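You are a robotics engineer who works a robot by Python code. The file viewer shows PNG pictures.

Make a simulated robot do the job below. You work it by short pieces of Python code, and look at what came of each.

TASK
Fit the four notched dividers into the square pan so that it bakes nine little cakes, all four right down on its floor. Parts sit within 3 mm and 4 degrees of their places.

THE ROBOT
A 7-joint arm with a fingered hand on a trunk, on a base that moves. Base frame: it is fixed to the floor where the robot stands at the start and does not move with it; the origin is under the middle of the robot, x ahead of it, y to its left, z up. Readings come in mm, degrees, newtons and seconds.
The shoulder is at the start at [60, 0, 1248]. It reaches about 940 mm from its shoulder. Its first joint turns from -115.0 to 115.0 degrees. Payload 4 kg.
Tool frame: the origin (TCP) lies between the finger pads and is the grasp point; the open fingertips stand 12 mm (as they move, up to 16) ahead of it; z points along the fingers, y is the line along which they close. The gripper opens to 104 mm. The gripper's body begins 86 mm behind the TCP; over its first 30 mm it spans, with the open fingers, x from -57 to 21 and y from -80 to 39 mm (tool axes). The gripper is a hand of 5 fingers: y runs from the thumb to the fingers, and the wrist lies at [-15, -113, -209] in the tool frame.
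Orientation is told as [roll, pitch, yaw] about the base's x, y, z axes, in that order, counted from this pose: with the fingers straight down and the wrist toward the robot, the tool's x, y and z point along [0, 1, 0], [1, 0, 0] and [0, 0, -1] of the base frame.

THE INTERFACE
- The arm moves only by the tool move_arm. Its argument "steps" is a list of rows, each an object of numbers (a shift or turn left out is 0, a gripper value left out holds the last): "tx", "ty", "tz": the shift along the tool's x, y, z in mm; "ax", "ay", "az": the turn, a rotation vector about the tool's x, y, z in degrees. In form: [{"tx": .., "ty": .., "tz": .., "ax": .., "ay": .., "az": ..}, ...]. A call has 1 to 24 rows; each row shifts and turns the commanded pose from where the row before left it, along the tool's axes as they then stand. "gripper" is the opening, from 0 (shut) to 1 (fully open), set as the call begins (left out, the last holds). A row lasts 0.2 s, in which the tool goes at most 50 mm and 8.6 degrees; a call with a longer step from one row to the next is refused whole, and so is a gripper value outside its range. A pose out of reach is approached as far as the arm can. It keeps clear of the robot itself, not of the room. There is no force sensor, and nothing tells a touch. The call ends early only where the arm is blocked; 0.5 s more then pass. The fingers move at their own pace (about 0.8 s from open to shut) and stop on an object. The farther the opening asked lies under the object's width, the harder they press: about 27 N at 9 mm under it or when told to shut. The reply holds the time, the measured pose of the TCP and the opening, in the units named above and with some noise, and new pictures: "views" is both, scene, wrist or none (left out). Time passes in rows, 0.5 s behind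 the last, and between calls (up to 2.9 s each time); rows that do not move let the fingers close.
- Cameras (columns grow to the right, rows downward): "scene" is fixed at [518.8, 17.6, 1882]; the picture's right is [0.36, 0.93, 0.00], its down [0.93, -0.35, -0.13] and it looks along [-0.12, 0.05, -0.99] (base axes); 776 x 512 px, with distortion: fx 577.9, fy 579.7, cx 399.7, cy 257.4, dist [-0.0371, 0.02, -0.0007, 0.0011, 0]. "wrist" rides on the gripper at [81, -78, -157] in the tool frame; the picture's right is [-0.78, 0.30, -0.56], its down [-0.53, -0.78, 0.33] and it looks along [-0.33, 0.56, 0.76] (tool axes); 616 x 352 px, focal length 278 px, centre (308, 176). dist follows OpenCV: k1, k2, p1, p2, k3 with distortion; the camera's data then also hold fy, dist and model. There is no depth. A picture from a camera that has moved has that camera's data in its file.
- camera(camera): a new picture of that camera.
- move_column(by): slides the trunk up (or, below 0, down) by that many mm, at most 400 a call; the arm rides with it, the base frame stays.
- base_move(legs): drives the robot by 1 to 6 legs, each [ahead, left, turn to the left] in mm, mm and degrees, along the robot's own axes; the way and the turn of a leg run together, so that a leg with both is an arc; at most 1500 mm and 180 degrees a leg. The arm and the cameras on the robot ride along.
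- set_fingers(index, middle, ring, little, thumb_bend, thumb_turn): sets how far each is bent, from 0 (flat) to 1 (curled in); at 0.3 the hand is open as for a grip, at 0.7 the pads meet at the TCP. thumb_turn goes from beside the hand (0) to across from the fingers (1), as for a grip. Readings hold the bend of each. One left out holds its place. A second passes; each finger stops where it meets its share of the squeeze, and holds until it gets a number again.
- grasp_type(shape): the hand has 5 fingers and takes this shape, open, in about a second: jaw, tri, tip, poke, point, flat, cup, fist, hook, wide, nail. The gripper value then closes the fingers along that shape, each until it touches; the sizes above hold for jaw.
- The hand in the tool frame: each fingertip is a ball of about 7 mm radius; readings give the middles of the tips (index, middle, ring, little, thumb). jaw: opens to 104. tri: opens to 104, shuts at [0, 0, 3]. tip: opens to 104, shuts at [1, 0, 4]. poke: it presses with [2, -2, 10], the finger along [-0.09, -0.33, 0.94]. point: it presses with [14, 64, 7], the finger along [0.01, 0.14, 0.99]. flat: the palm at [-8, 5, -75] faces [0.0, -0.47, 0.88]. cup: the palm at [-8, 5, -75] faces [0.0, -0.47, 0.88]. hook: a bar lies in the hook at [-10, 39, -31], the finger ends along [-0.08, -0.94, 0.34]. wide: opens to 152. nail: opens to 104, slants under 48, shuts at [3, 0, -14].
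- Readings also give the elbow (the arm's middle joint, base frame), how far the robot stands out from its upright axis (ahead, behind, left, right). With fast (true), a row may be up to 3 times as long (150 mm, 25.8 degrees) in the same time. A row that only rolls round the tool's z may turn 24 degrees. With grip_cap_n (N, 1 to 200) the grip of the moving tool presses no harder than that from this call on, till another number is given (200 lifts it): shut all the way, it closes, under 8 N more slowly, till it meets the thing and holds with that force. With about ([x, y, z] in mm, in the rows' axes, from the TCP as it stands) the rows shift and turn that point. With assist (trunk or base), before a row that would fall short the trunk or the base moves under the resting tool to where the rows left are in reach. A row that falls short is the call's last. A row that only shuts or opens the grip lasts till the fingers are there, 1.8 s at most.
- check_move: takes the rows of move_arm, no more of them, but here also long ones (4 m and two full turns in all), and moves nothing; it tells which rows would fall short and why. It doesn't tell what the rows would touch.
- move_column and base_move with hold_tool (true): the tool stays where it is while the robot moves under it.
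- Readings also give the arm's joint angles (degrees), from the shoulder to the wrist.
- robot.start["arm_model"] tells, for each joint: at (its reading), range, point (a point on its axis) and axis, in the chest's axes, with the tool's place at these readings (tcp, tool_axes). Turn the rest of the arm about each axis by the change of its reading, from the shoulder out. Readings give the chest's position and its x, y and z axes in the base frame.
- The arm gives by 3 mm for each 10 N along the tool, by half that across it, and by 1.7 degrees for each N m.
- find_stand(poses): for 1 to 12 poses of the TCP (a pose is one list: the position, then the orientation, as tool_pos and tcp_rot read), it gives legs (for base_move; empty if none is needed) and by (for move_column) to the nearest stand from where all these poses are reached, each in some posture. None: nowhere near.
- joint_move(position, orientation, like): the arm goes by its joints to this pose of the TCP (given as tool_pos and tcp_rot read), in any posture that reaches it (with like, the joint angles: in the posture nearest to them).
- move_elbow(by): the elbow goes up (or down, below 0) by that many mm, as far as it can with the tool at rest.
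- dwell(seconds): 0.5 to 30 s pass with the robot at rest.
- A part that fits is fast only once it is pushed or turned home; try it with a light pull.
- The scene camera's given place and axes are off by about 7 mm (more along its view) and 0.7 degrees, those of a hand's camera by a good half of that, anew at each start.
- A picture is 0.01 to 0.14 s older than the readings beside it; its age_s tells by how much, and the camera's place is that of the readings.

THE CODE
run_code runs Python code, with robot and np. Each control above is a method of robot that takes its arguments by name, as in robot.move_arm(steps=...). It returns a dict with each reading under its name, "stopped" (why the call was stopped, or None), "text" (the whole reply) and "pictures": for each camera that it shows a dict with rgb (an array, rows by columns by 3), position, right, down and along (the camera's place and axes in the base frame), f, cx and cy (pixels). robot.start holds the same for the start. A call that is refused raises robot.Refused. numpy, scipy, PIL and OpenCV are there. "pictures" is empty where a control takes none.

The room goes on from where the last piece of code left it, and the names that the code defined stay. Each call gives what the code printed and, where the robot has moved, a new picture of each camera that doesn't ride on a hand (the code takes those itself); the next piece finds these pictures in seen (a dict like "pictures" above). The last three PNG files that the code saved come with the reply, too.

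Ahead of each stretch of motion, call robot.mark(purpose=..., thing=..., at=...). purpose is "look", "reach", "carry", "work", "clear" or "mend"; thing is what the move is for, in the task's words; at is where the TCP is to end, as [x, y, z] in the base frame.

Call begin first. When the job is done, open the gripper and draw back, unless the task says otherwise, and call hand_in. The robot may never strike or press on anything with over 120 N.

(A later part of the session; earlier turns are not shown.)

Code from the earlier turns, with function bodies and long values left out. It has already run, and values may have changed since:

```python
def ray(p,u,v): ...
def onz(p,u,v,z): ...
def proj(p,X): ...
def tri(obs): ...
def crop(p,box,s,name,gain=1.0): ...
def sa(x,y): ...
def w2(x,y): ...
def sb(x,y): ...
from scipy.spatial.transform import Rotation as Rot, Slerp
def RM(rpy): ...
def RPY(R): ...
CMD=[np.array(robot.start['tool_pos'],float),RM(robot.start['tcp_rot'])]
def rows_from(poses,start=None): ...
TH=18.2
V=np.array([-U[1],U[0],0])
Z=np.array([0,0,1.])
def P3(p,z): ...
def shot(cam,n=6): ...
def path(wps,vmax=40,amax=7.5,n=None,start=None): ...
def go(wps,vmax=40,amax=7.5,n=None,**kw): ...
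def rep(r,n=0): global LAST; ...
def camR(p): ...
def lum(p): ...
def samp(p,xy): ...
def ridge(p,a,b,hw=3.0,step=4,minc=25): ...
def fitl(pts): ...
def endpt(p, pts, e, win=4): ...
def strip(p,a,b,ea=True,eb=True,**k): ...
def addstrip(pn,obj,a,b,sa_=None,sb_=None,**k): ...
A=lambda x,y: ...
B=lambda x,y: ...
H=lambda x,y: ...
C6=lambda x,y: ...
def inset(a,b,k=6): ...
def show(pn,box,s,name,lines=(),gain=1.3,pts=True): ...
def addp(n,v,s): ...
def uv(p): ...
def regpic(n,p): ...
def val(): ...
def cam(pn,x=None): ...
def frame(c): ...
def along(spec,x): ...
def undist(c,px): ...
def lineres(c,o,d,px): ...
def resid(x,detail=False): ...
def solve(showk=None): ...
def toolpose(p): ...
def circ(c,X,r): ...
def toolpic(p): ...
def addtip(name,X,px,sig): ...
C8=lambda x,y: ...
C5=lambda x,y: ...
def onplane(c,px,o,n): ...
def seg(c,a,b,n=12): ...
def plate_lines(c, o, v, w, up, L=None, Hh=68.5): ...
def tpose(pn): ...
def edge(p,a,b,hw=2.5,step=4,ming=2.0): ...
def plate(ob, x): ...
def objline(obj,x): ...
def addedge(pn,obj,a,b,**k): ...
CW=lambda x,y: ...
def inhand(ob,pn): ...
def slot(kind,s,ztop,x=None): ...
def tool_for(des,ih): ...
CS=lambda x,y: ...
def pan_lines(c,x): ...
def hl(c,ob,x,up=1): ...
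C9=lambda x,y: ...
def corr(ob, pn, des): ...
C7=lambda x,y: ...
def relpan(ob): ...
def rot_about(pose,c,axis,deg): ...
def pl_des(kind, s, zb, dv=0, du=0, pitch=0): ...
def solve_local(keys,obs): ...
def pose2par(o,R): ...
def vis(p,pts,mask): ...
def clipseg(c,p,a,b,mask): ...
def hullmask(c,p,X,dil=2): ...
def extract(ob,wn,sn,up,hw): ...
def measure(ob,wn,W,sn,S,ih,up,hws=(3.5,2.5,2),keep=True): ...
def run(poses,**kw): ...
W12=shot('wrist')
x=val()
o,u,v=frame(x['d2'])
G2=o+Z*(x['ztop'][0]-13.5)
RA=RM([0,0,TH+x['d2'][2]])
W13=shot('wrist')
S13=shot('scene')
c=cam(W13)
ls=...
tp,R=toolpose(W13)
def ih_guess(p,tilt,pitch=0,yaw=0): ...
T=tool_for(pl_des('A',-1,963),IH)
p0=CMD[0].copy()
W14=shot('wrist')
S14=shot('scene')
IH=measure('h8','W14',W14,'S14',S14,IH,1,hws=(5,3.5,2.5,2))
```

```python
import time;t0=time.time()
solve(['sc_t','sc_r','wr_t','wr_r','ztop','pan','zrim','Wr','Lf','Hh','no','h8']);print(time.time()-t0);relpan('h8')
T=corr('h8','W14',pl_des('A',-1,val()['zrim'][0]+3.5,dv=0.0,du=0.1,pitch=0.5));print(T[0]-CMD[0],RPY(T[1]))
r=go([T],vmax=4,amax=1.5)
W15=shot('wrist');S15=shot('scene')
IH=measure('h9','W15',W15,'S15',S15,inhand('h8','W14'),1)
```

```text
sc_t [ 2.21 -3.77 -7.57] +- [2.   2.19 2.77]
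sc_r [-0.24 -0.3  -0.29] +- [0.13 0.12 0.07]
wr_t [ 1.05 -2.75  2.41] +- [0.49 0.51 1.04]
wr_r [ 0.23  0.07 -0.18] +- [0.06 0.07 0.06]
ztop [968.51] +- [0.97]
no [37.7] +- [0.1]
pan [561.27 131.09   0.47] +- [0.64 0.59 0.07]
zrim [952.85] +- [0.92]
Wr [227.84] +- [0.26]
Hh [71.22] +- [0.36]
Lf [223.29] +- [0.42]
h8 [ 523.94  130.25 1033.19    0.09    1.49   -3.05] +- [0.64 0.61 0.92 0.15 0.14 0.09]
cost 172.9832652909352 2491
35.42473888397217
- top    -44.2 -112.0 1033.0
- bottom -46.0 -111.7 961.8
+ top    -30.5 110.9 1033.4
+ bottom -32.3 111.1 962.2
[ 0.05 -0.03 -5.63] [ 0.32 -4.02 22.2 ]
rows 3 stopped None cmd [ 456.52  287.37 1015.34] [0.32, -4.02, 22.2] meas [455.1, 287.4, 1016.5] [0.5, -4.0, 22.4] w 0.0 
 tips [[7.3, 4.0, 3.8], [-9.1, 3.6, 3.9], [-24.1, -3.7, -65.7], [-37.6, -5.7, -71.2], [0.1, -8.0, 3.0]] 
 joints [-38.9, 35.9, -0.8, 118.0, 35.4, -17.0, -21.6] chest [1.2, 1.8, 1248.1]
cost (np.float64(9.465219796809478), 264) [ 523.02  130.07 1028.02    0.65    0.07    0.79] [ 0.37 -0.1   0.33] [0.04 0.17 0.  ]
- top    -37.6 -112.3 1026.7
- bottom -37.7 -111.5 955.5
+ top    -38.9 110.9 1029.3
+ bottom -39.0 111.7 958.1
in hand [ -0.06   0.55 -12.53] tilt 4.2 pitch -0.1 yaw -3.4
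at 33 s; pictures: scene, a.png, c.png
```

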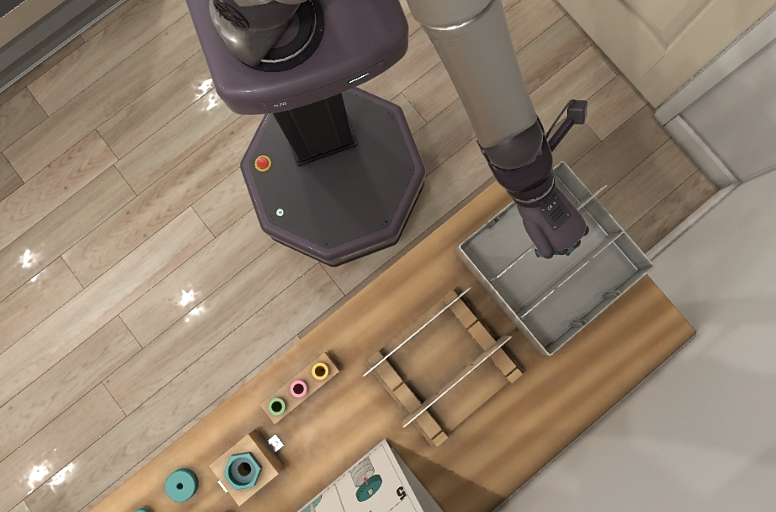

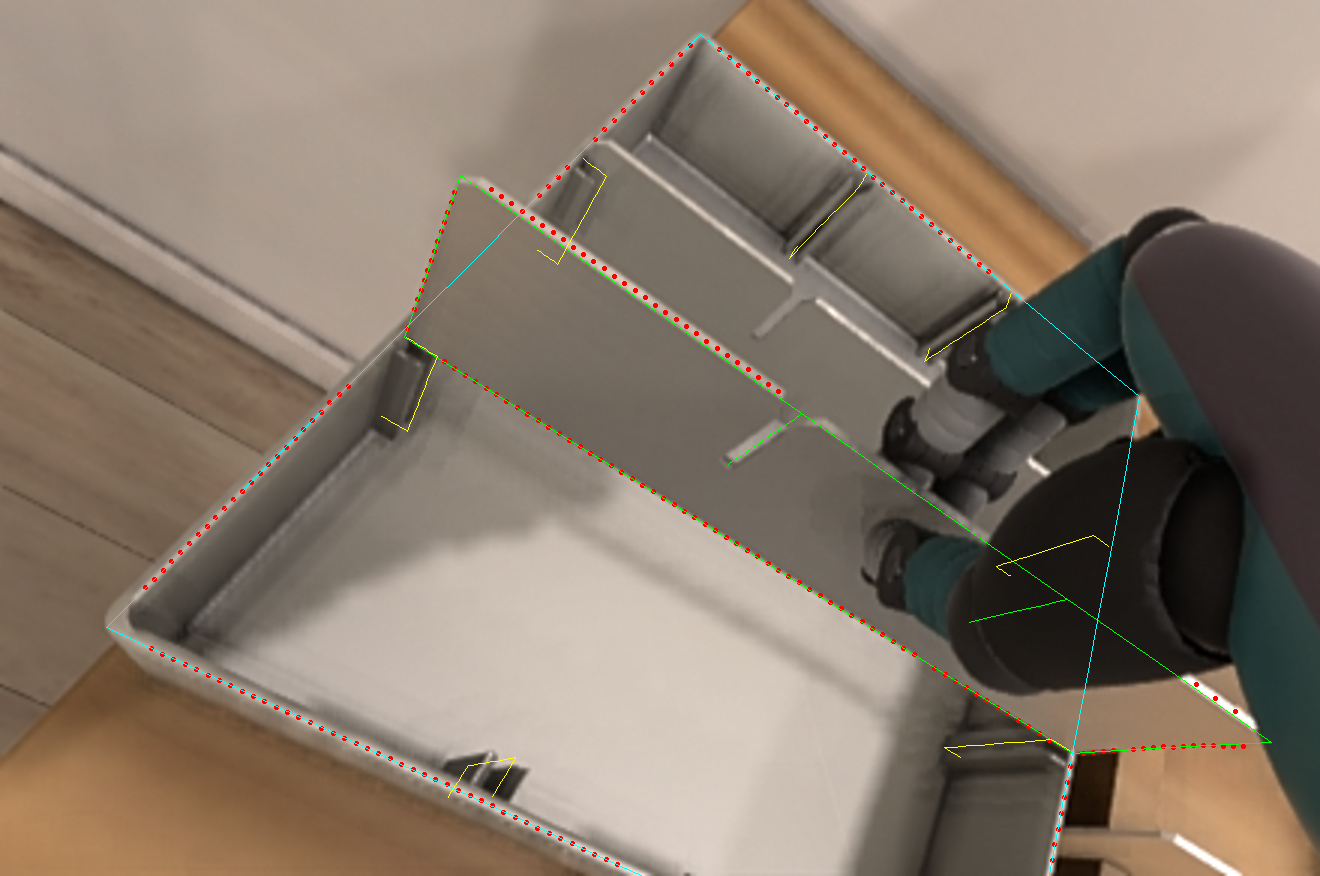

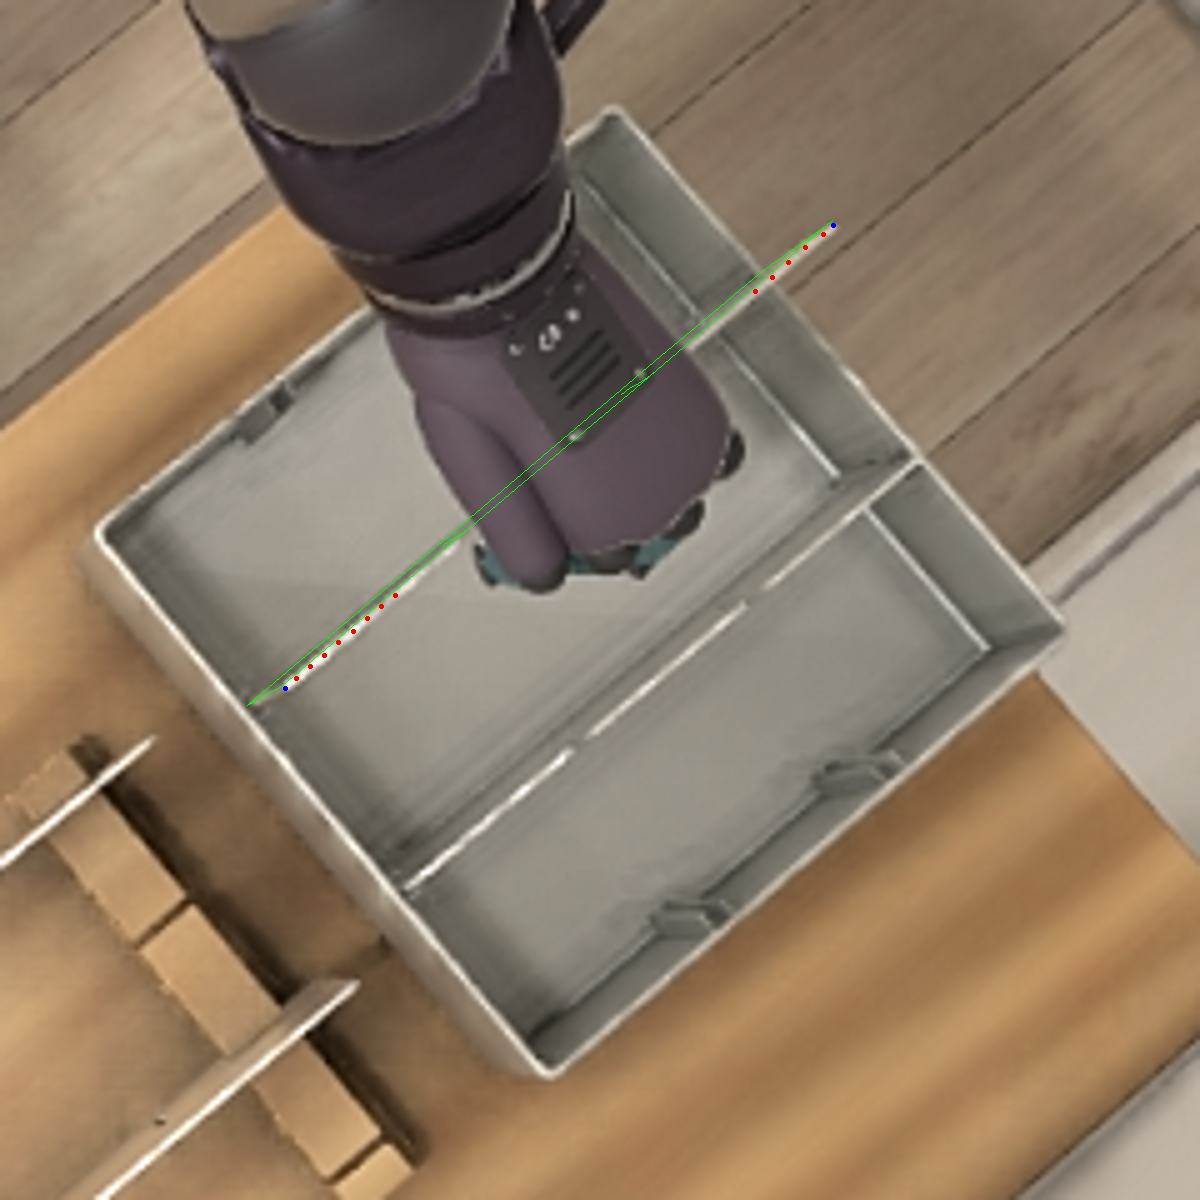

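```python
zr=val()['zrim'][0]
T1=corr('h9','W15',pl_des('A',-1,zr-3,dv=0.0,du=0.0,pitch=0.6))
T2=corr('h9','W15',pl_des('A',-1,zr-16,dv=0.0,du=0.0,pitch=0.2))
r=go([T1,T2],vmax=4.5)
W16=shot('wrist');S16=shot('scene')
IH=measure('h10','W16',W16,'S16',S16,IH,1)
```

```text
rows 6 stopped None cmd [456.95 287.89 995.39] [-0.13, -4.06, 21.91] meas [456.5, 288.3, 996.4] [0.0, -4.2, 21.9] w 0.0 
 tips [[7.3, 4.0, 3.8], [-9.1, 3.6, 3.9], [-24.1, -3.7, -65.7], [-37.6, -5.7, -71.2], [0.3, -7.1, 3.0]] 
 joints [-37.9, 39.3, 0.7, 117.5, 34.0, -20.3, -20.0] chest [1.3, 1.9, 1248.1]
cost (np.float64(10.274332173865911), 273) [ 524.07  130.45 1008.52   -0.7    -0.31   -0.01] [-0.1   1.45  0.22] [-0.05  0.02  0.05]
- top    -38.1 -112.0 1009.9
- bottom -37.8 -112.8 938.7
+ top    -36.3 111.3 1007.1
+ bottom -35.9 110.4 935.9
in hand [  0.25   0.63 -12.66] tilt 4.1 pitch 1.0 yaw -3.6
at 34 s; pictures: scene, a.png, c.png
```

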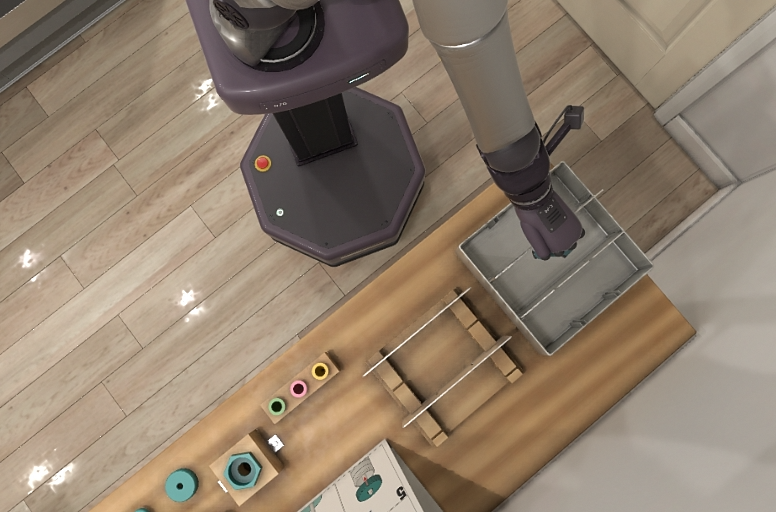

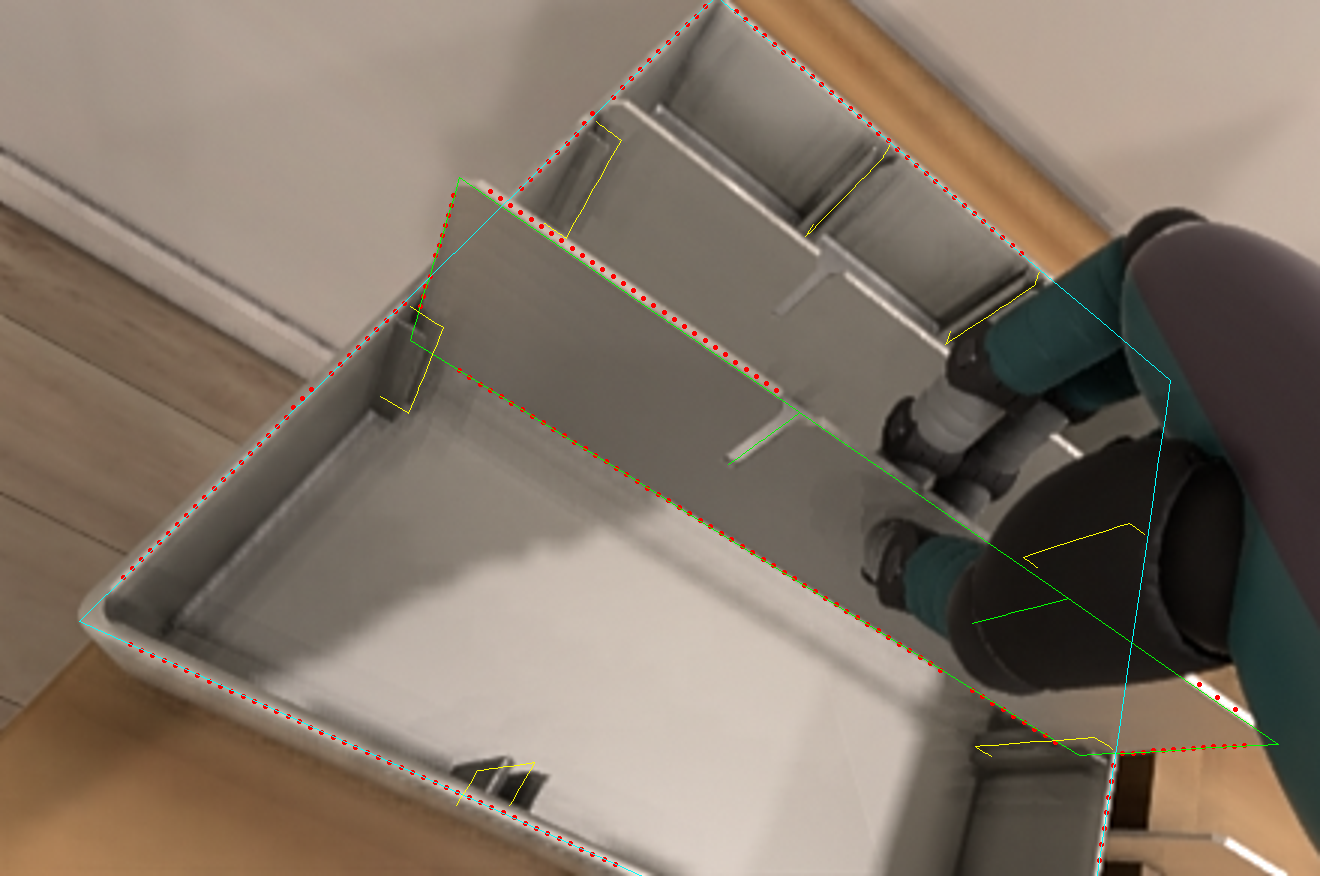

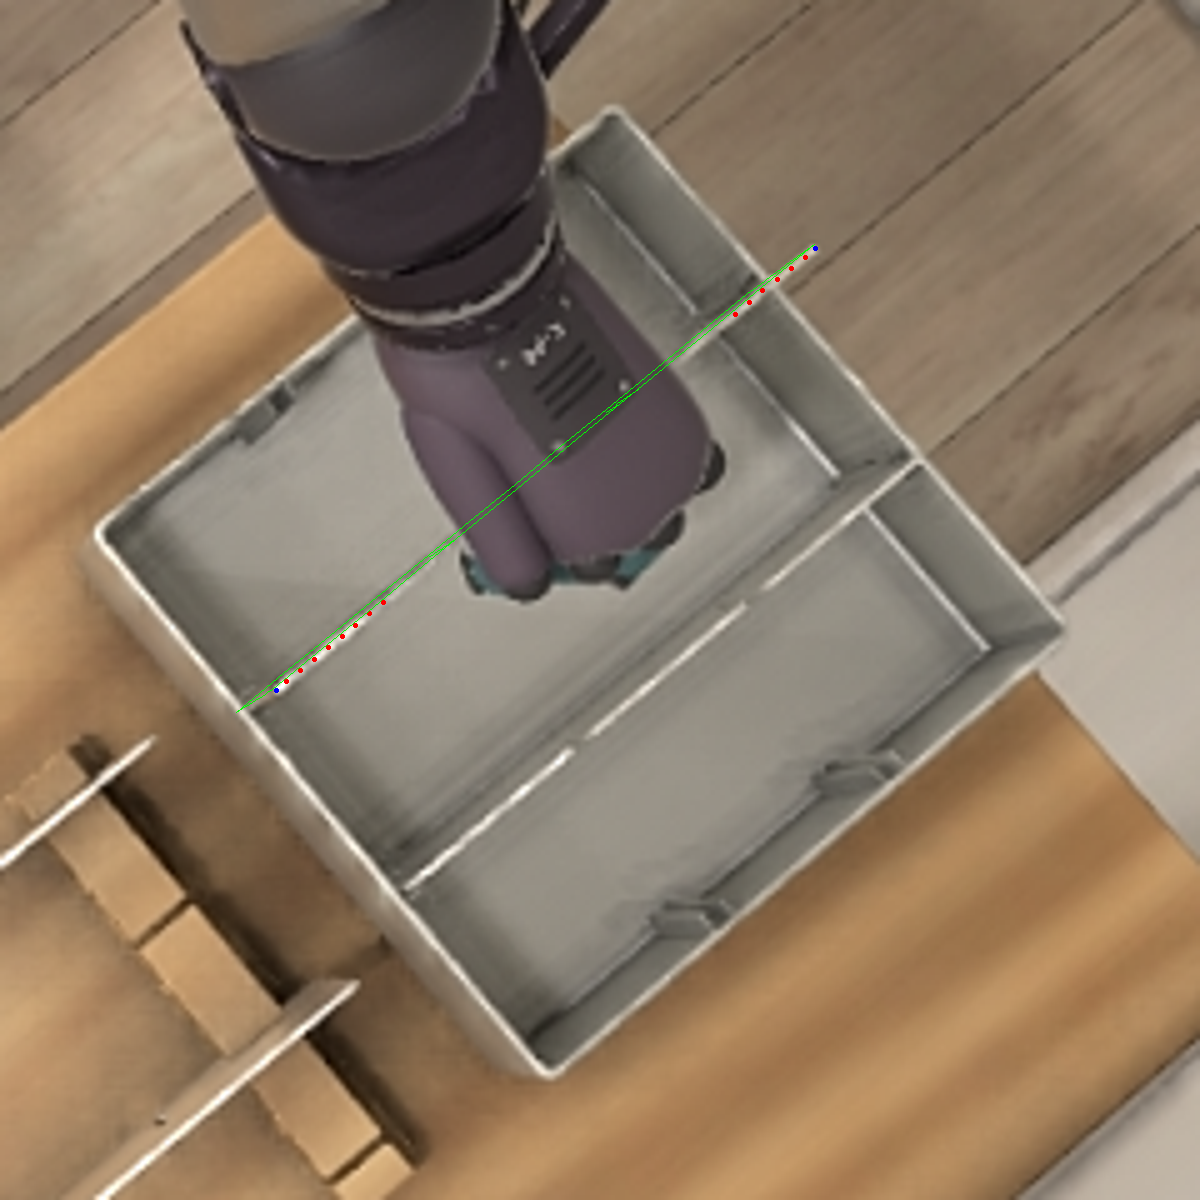

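```python
IH0=IH
_=measure('h11','W12',W12,'S13',S13,inhand('h7','W11'),1)
zf=val()['h11'][2]-val()['Hh'][0];print('floor',zf)
T=corr('h10','W16',pl_des('A',-1,zf-0.3,dv=-0.2,du=0.0,pitch=-0.2));print(T[0]-CMD[0])
assert 890<zf<898
r=go([T],vmax=9)
W17=shot('wrist');S17=shot('scene')
IH=measure('h12','W17',W17,'S17',S17,IH0,1)
```

```text
cost (np.float64(10.850979924574252), 193) [599.45 130.01 964.94   0.08  -0.14   0.25] [ 0.02 -0.38 -0.76] [-0.01  0.01  0.03]
- top    37.7 -113.0 964.8
- bottom 37.9 -112.9 893.6
+ top    38.6 110.3 965.1
+ bottom 38.8 110.4 893.9
in hand [  0.03   1.61 -11.49] tilt 5.7 pitch 1.3 yaw -0.1
floor 893.7285426045114
[ -0.71   0.29 -43.87]
rows 7 stopped None cmd [456.24 288.17 951.52] [0.39, -3.78, 22.35] meas [457.2, 287.0, 952.3] [0.2, -3.9, 22.5] w 0.0 
 tips [[7.3, 4.0, 3.8], [-9.1, 3.6, 3.9], [-24.1, -3.7, -65.7], [-37.6, -5.7, -71.2], [0.3, -7.1, 3.0]] 
 joints [-34.3, 46.9, 4.3, 115.7, 28.5, -25.7, -16.6] chest [1.4, 2.0, 1248.1]
cost (np.float64(4.527797678421429), 257) [523.71 129.54 965.18   0.04  -0.26   0.12] [-0.07 -0.24  0.5 ] [-0.03 -0.03 -0.01]
- top    -38.2 -112.9 965.1
- bottom -37.9 -112.8 893.9
+ top    -36.9 110.4 965.3
+ bottom -36.6 110.5 894.0
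in hand [  0.04   0.25 -13.51] tilt 3.7 pitch 0.4 yaw -4.1
at 36 s; pictures: scene, a.png, c.png
```

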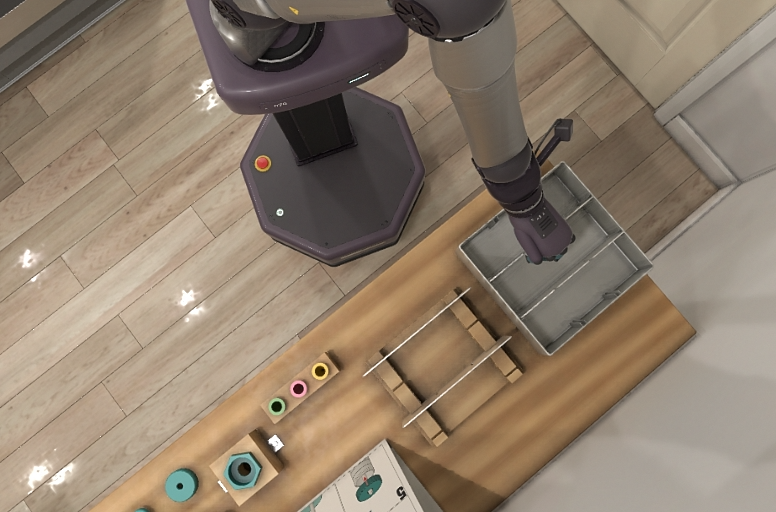

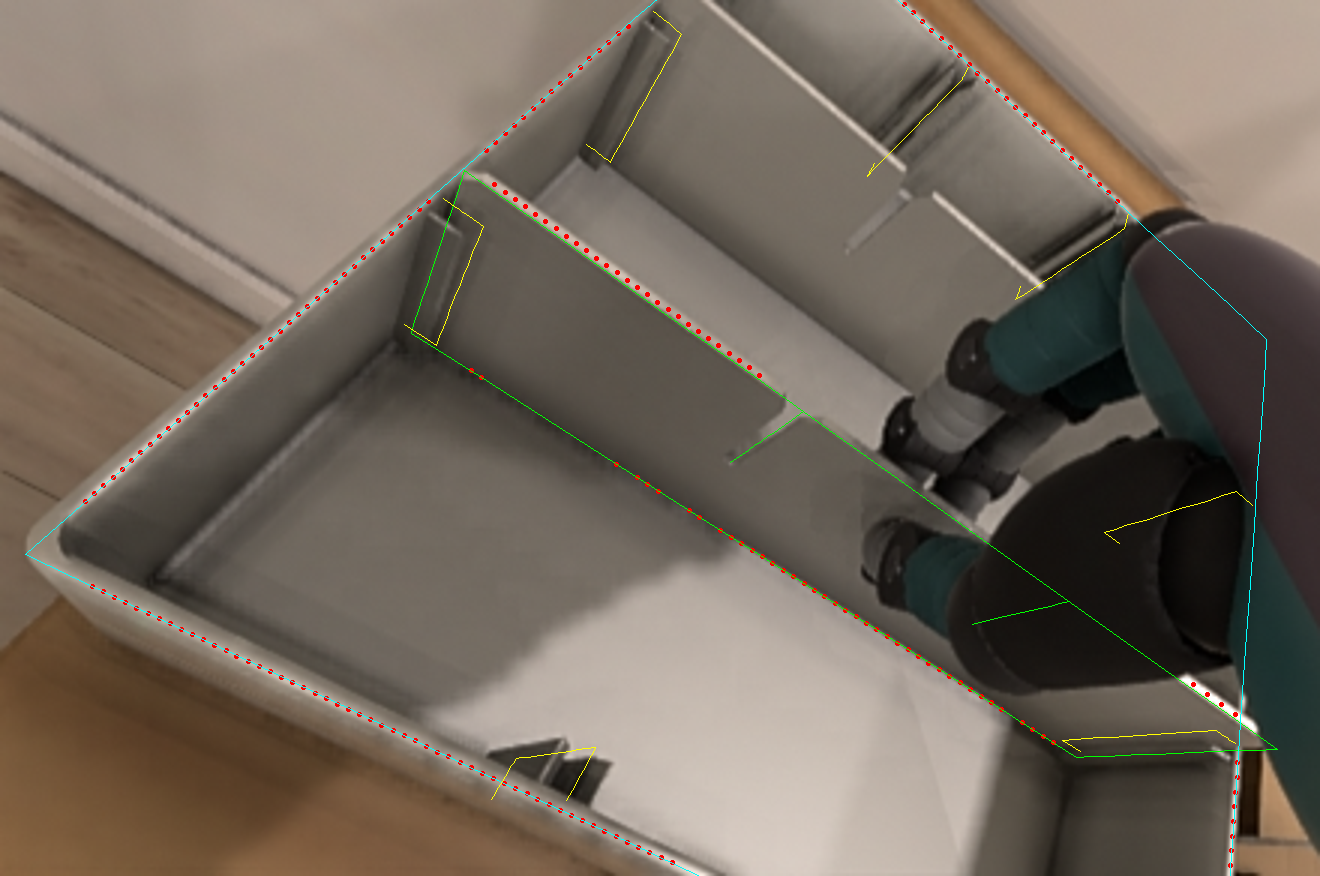

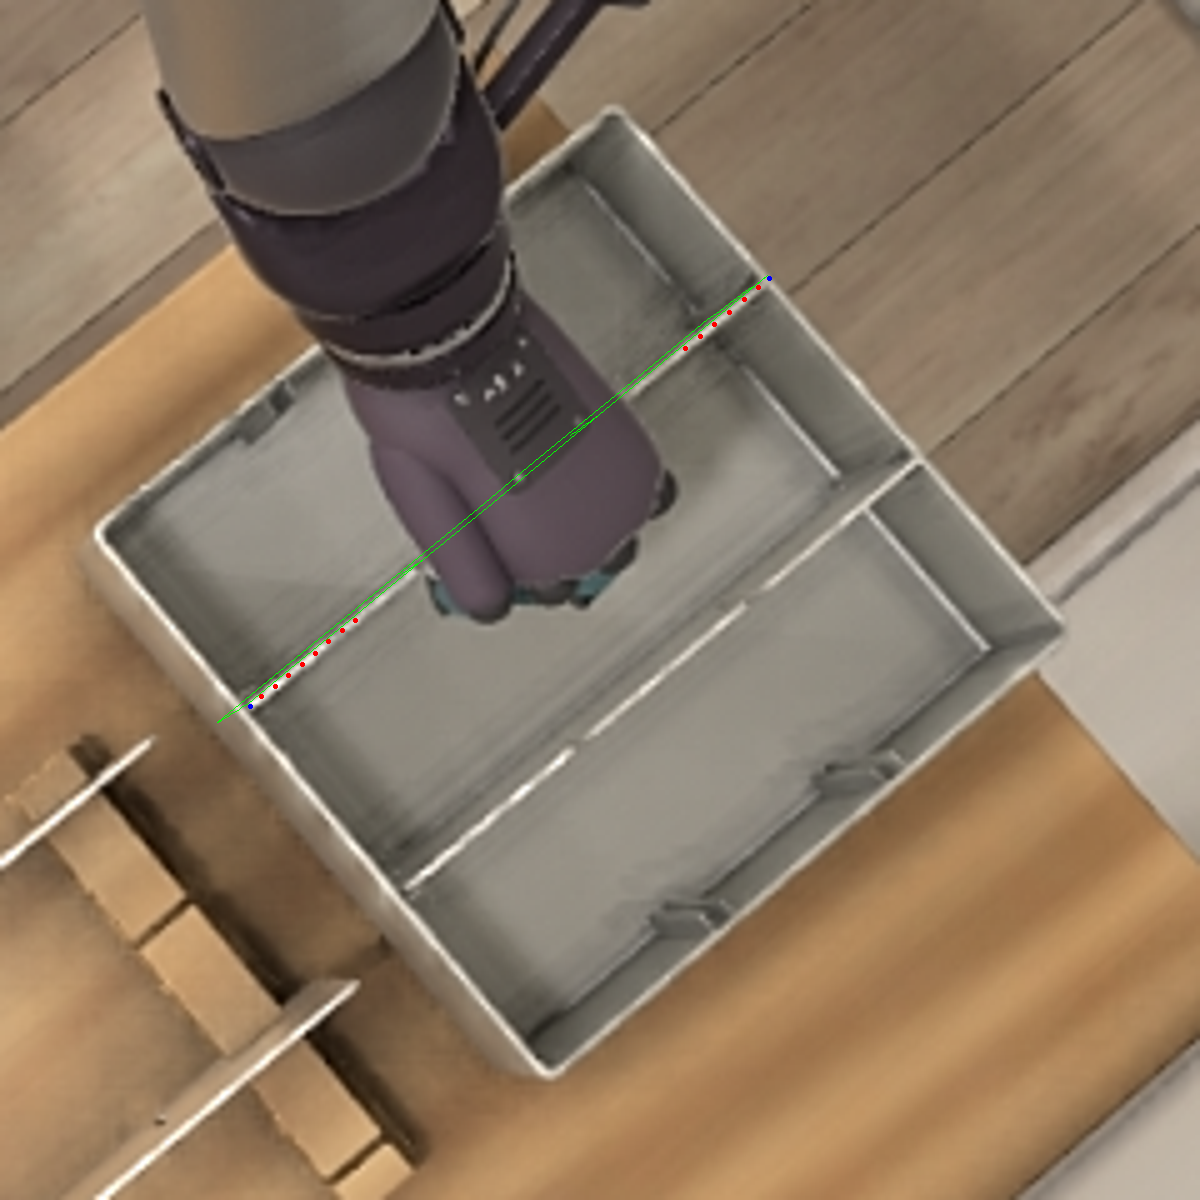

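```python
robot.mark(purpose='clear',thing='second notched divider',at=(CMD[0]+Z*50).tolist())
r=run([(CMD[0].copy(),CMD[1])],gripper=0.2)
W18=shot('wrist')
x=val();o,u,v=frame(x['d3']);G3=o+Z*(x['ztop'][0]-13.);RA=RM([0,0,TH+x['d3'][2]]);print(G3,x['d3'])
robot.mark(purpose='reach',thing='third notched divider (notches down)',at=G3.tolist())
p0=CMD[0].copy()
r=go([(p0+Z*38,CMD[1]),(P3(p0*.8+G3*.2,1015),RA),(P3(p0*.2+G3*.8,1015),RA),(G3+Z*38,RA),(G3,RA)],vmax=28)
W19=shot('wrist');S19=shot('scene')
c=cam(W19);ls=[]
for ob,up in(('d3',0),): ls+=hl(c,ob,x,up)
show(W19,(0,60,440,352),3,'a.png',ls,gain=1.7)
tp,R=toolpose(W19);print(R.T@(o+Z*x['ztop'][0]-tp))
crop(S19,(440,140,680,380),5,'c.png',1.2)
```

```text
rows 1 stopped None cmd [456.24 288.17 951.52] [0.39, -3.78, 22.35] meas [455.9, 288.5, 951.1] [0.2, -3.8, 22.4] w 22.2 
 tips [[8.7, 17.5, 3.9], [-9.1, 18.1, 3.6], [-24.8, -7.1, -56.1], [-36.9, -7.5, -63.3], [0.5, -19.3, 3.2]] 
 joints [-34.4, 46.9, 4.3, 115.7, 28.5, -25.8, -16.6] chest [1.3, 1.9, 1248.1]
[620.84  74.72 955.51] [ 613.12 -122.93    0.33]
rows 16 stopped None cmd [620.84  74.72 955.51] [0.0, 0.0, 18.53] meas [621.0, 74.4, 955.9] [0.0, 0.0, 18.5] w 22.2 
 tips [[8.7, 17.5, 3.9], [-9.1, 18.1, 3.6], [-24.8, -7.1, -56.1], [-35.7, -8.0, -62.6], [0.5, -19.3, 3.2]] 
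 joints [10.3, 53.3, 17.6, 97.0, 8.6, -4.1, -31.3] chest [2.5, 0.6, 1247.5]
[  1.52  -0.88 -13.38]
at 41 s; pictures: scene, a.png, c.png
```

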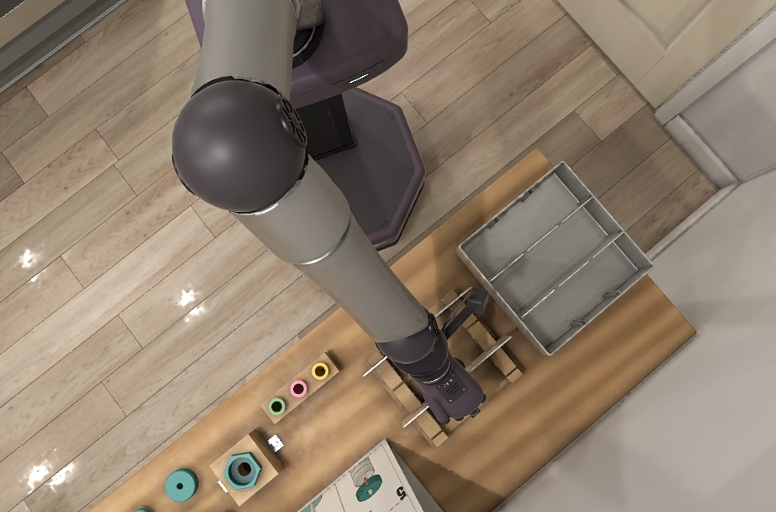

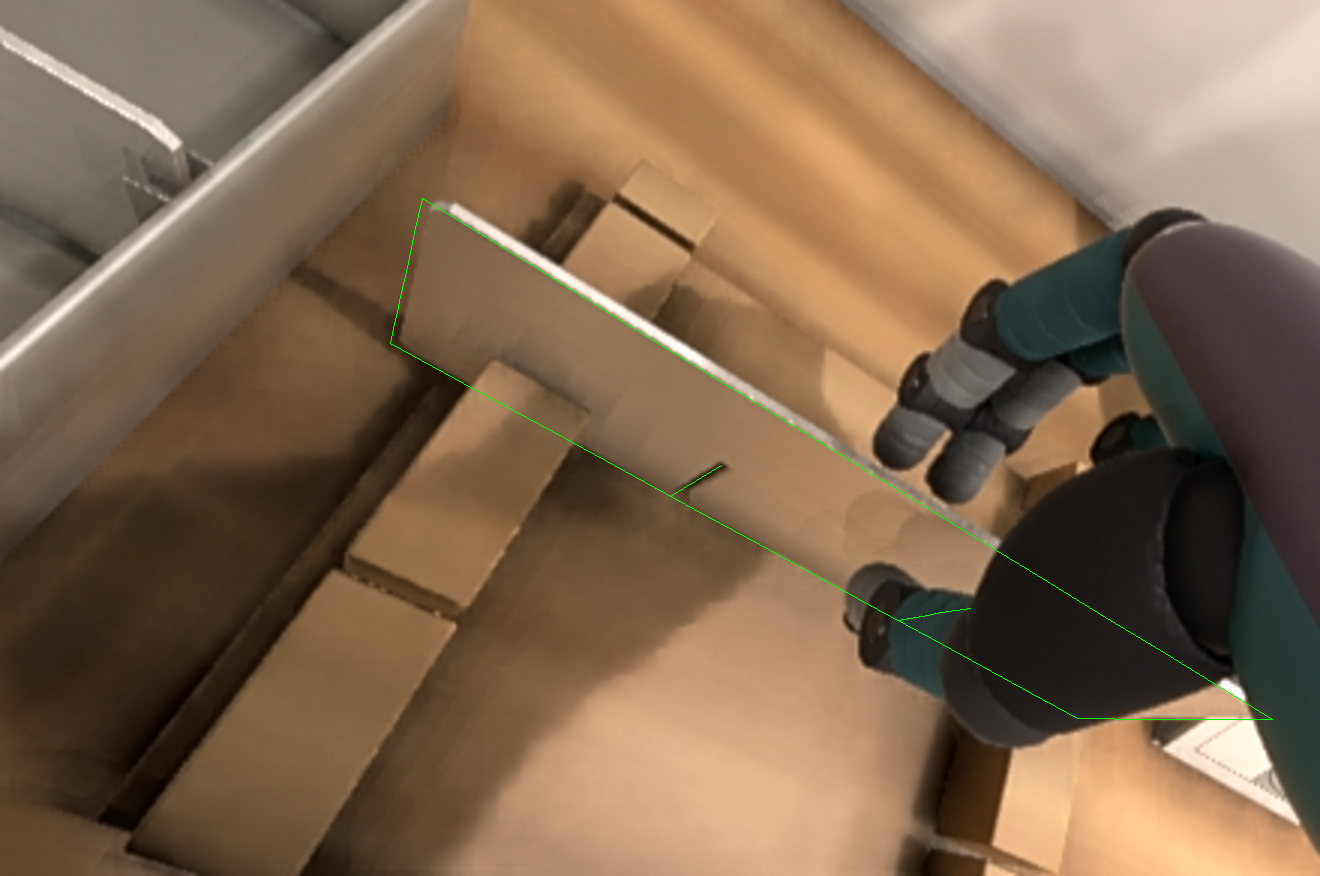

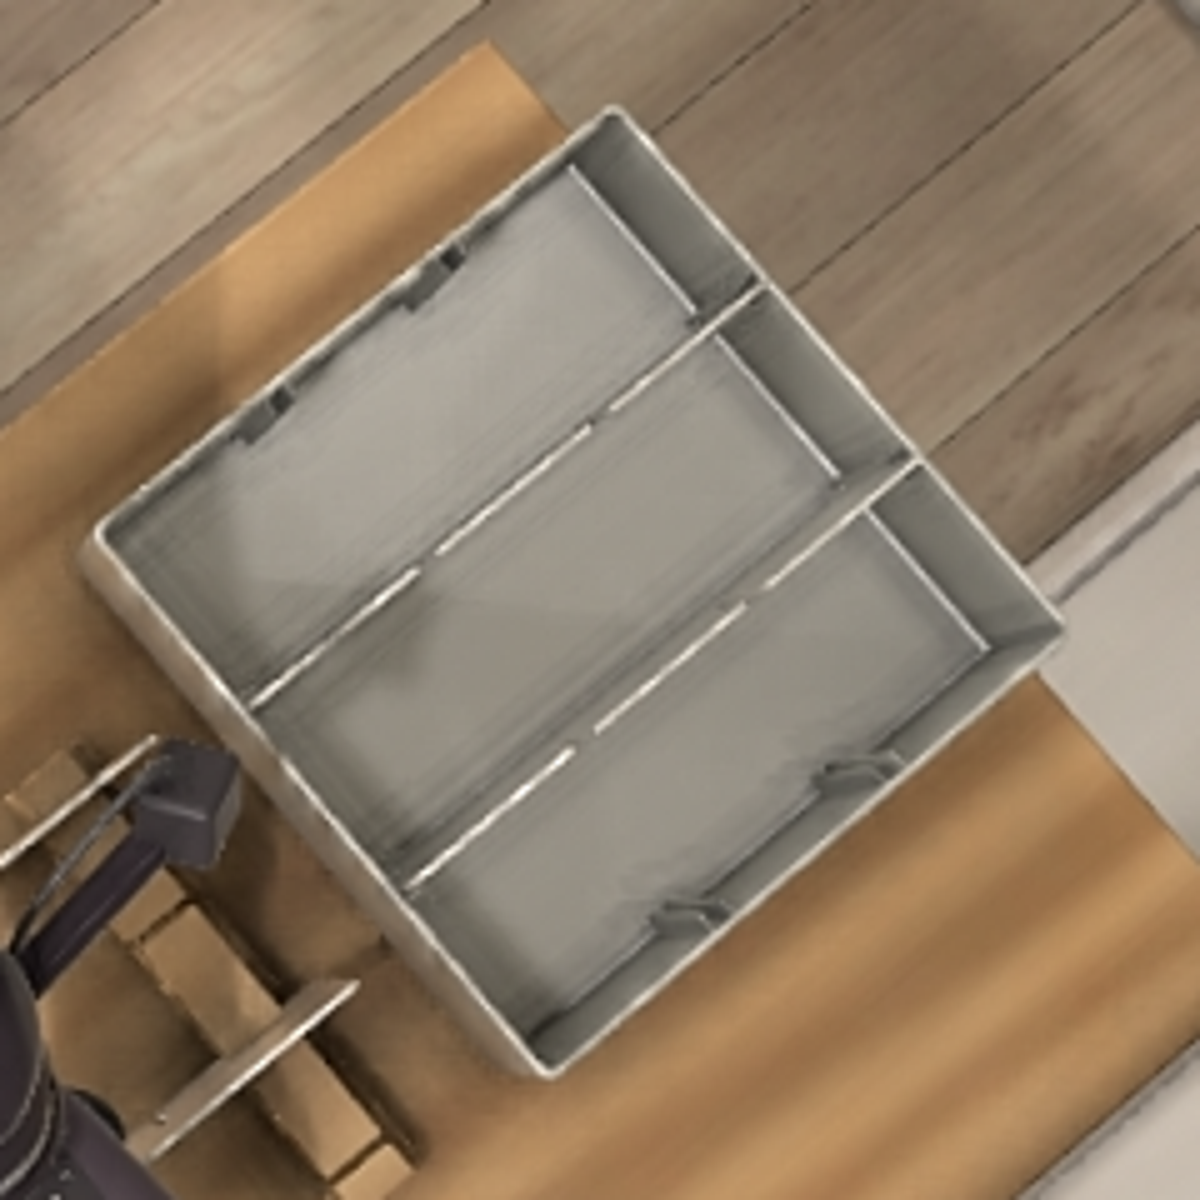

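```python
IH=ih_guess([0.3,0.5,-13.0],3.5,0,-1)
T=tool_for(pl_des('B',1,975),IH);print(T[0],RPY(T[1]))
p0=CMD[0].copy();Ra=CMD[1];sl=Slerp([0,1],Rot.from_matrix([Ra,T[1]]));Rf=lambda t:sl(t).as_matrix()
wps=[(p0+Z*35,Ra),(p0+Z*76+V*3,Ra),(P3(p0*.75+T[0]*.25,1050),Rf(.25)),(P3(p0*.08+T[0]*.92,1046),Rf(.93)),T]
poses,rows=path(wps,vmax=28,amax=7.5);print(len(rows))
ck=robot.check_move(steps=rows);print(ck['text'])
assert 'every row is in reach' in ck['text']
r=run([(CMD[0].copy(),CMD[1])],gripper=0.0,grip_cap_n=11)
robot.mark(purpose='carry',thing='third notched divider (notches down) across the pan, left guides',at=(T[0]-Z*81).tolist())
r=go(wps,vmax=28,amax=7.5)
W20=shot('wrist');S20=shot('scene')
show(W20,(0,0,616,352),2,'b.png',gain=1.5)
IH=measure('h13','W20',W20,'S20',S20,IH,0,hws=(5,3.5,2.5,2))
```

```text
[ 480.37  335.94 1033.21] [ -0.06  -3.5  109.67]
18
every row is in reach
fingertips at the last pose, as now bent (base frame): [[467.0, 349.0, 1031.0], [482.0, 356.0, 1031.0], [507.0, 334.0, 1089.0], [518.0, 337.0, 1095.0], [486.0, 318.0, 1030.0]]
rows 1 stopped None cmd [620.84  74.72 955.51] [0.0, 0.0, 18.53] meas [619.2, 74.7, 955.7] [0.0, 0.0, 18.5] w 0.0 
 tips [[8.7, 3.6, 4.1], [-8.9, 3.2, 4.3], [-24.7, -6.8, -61.3], [-36.8, -8.1, -66.3], [0.0, -7.8, 2.5]] 
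 joints [10.3, 53.4, 17.6, 97.1, 8.5, -4.1, -31.3] chest [2.6, 0.7, 1247.4]
rows 18 stopped None cmd [ 480.37  335.94 1033.21] [-0.06, -3.5, 109.67] meas [479.8, 335.9, 1034.1] [-0.1, -3.6, 109.5] w 0.0 
 tips [[8.7, 3.6, 4.1], [-8.9, 3.2, 4.3], [-24.9, -4.6, -66.5], [-37.5, -4.6, -70.5], [0.0, -7.8, 2.5]] 
 joints [8.5, 65.0, 55.8, 83.4, -11.4, 44.1, -79.4] chest [2.6, 0.9, 1248.0]
cost (np.float64(8.06377061531407), 207) [ 561.04  167.55 1044.76   -1.44    2.15   90.22] [-0.06  0.36 -0.12] [-0.15 -0.03 -0.12]
- top    111.7 36.0 1047.6
- bottom 113.4 33.3 976.4
+ top    -111.5 37.0 1042.0
+ bottom -109.8 34.3 970.8
in hand [  0.28   0.41 -12.72] tilt 5.7 pitch 1.3 yaw -1.2
at 47 s; pictures: scene, b.png, a.png, c.png
```

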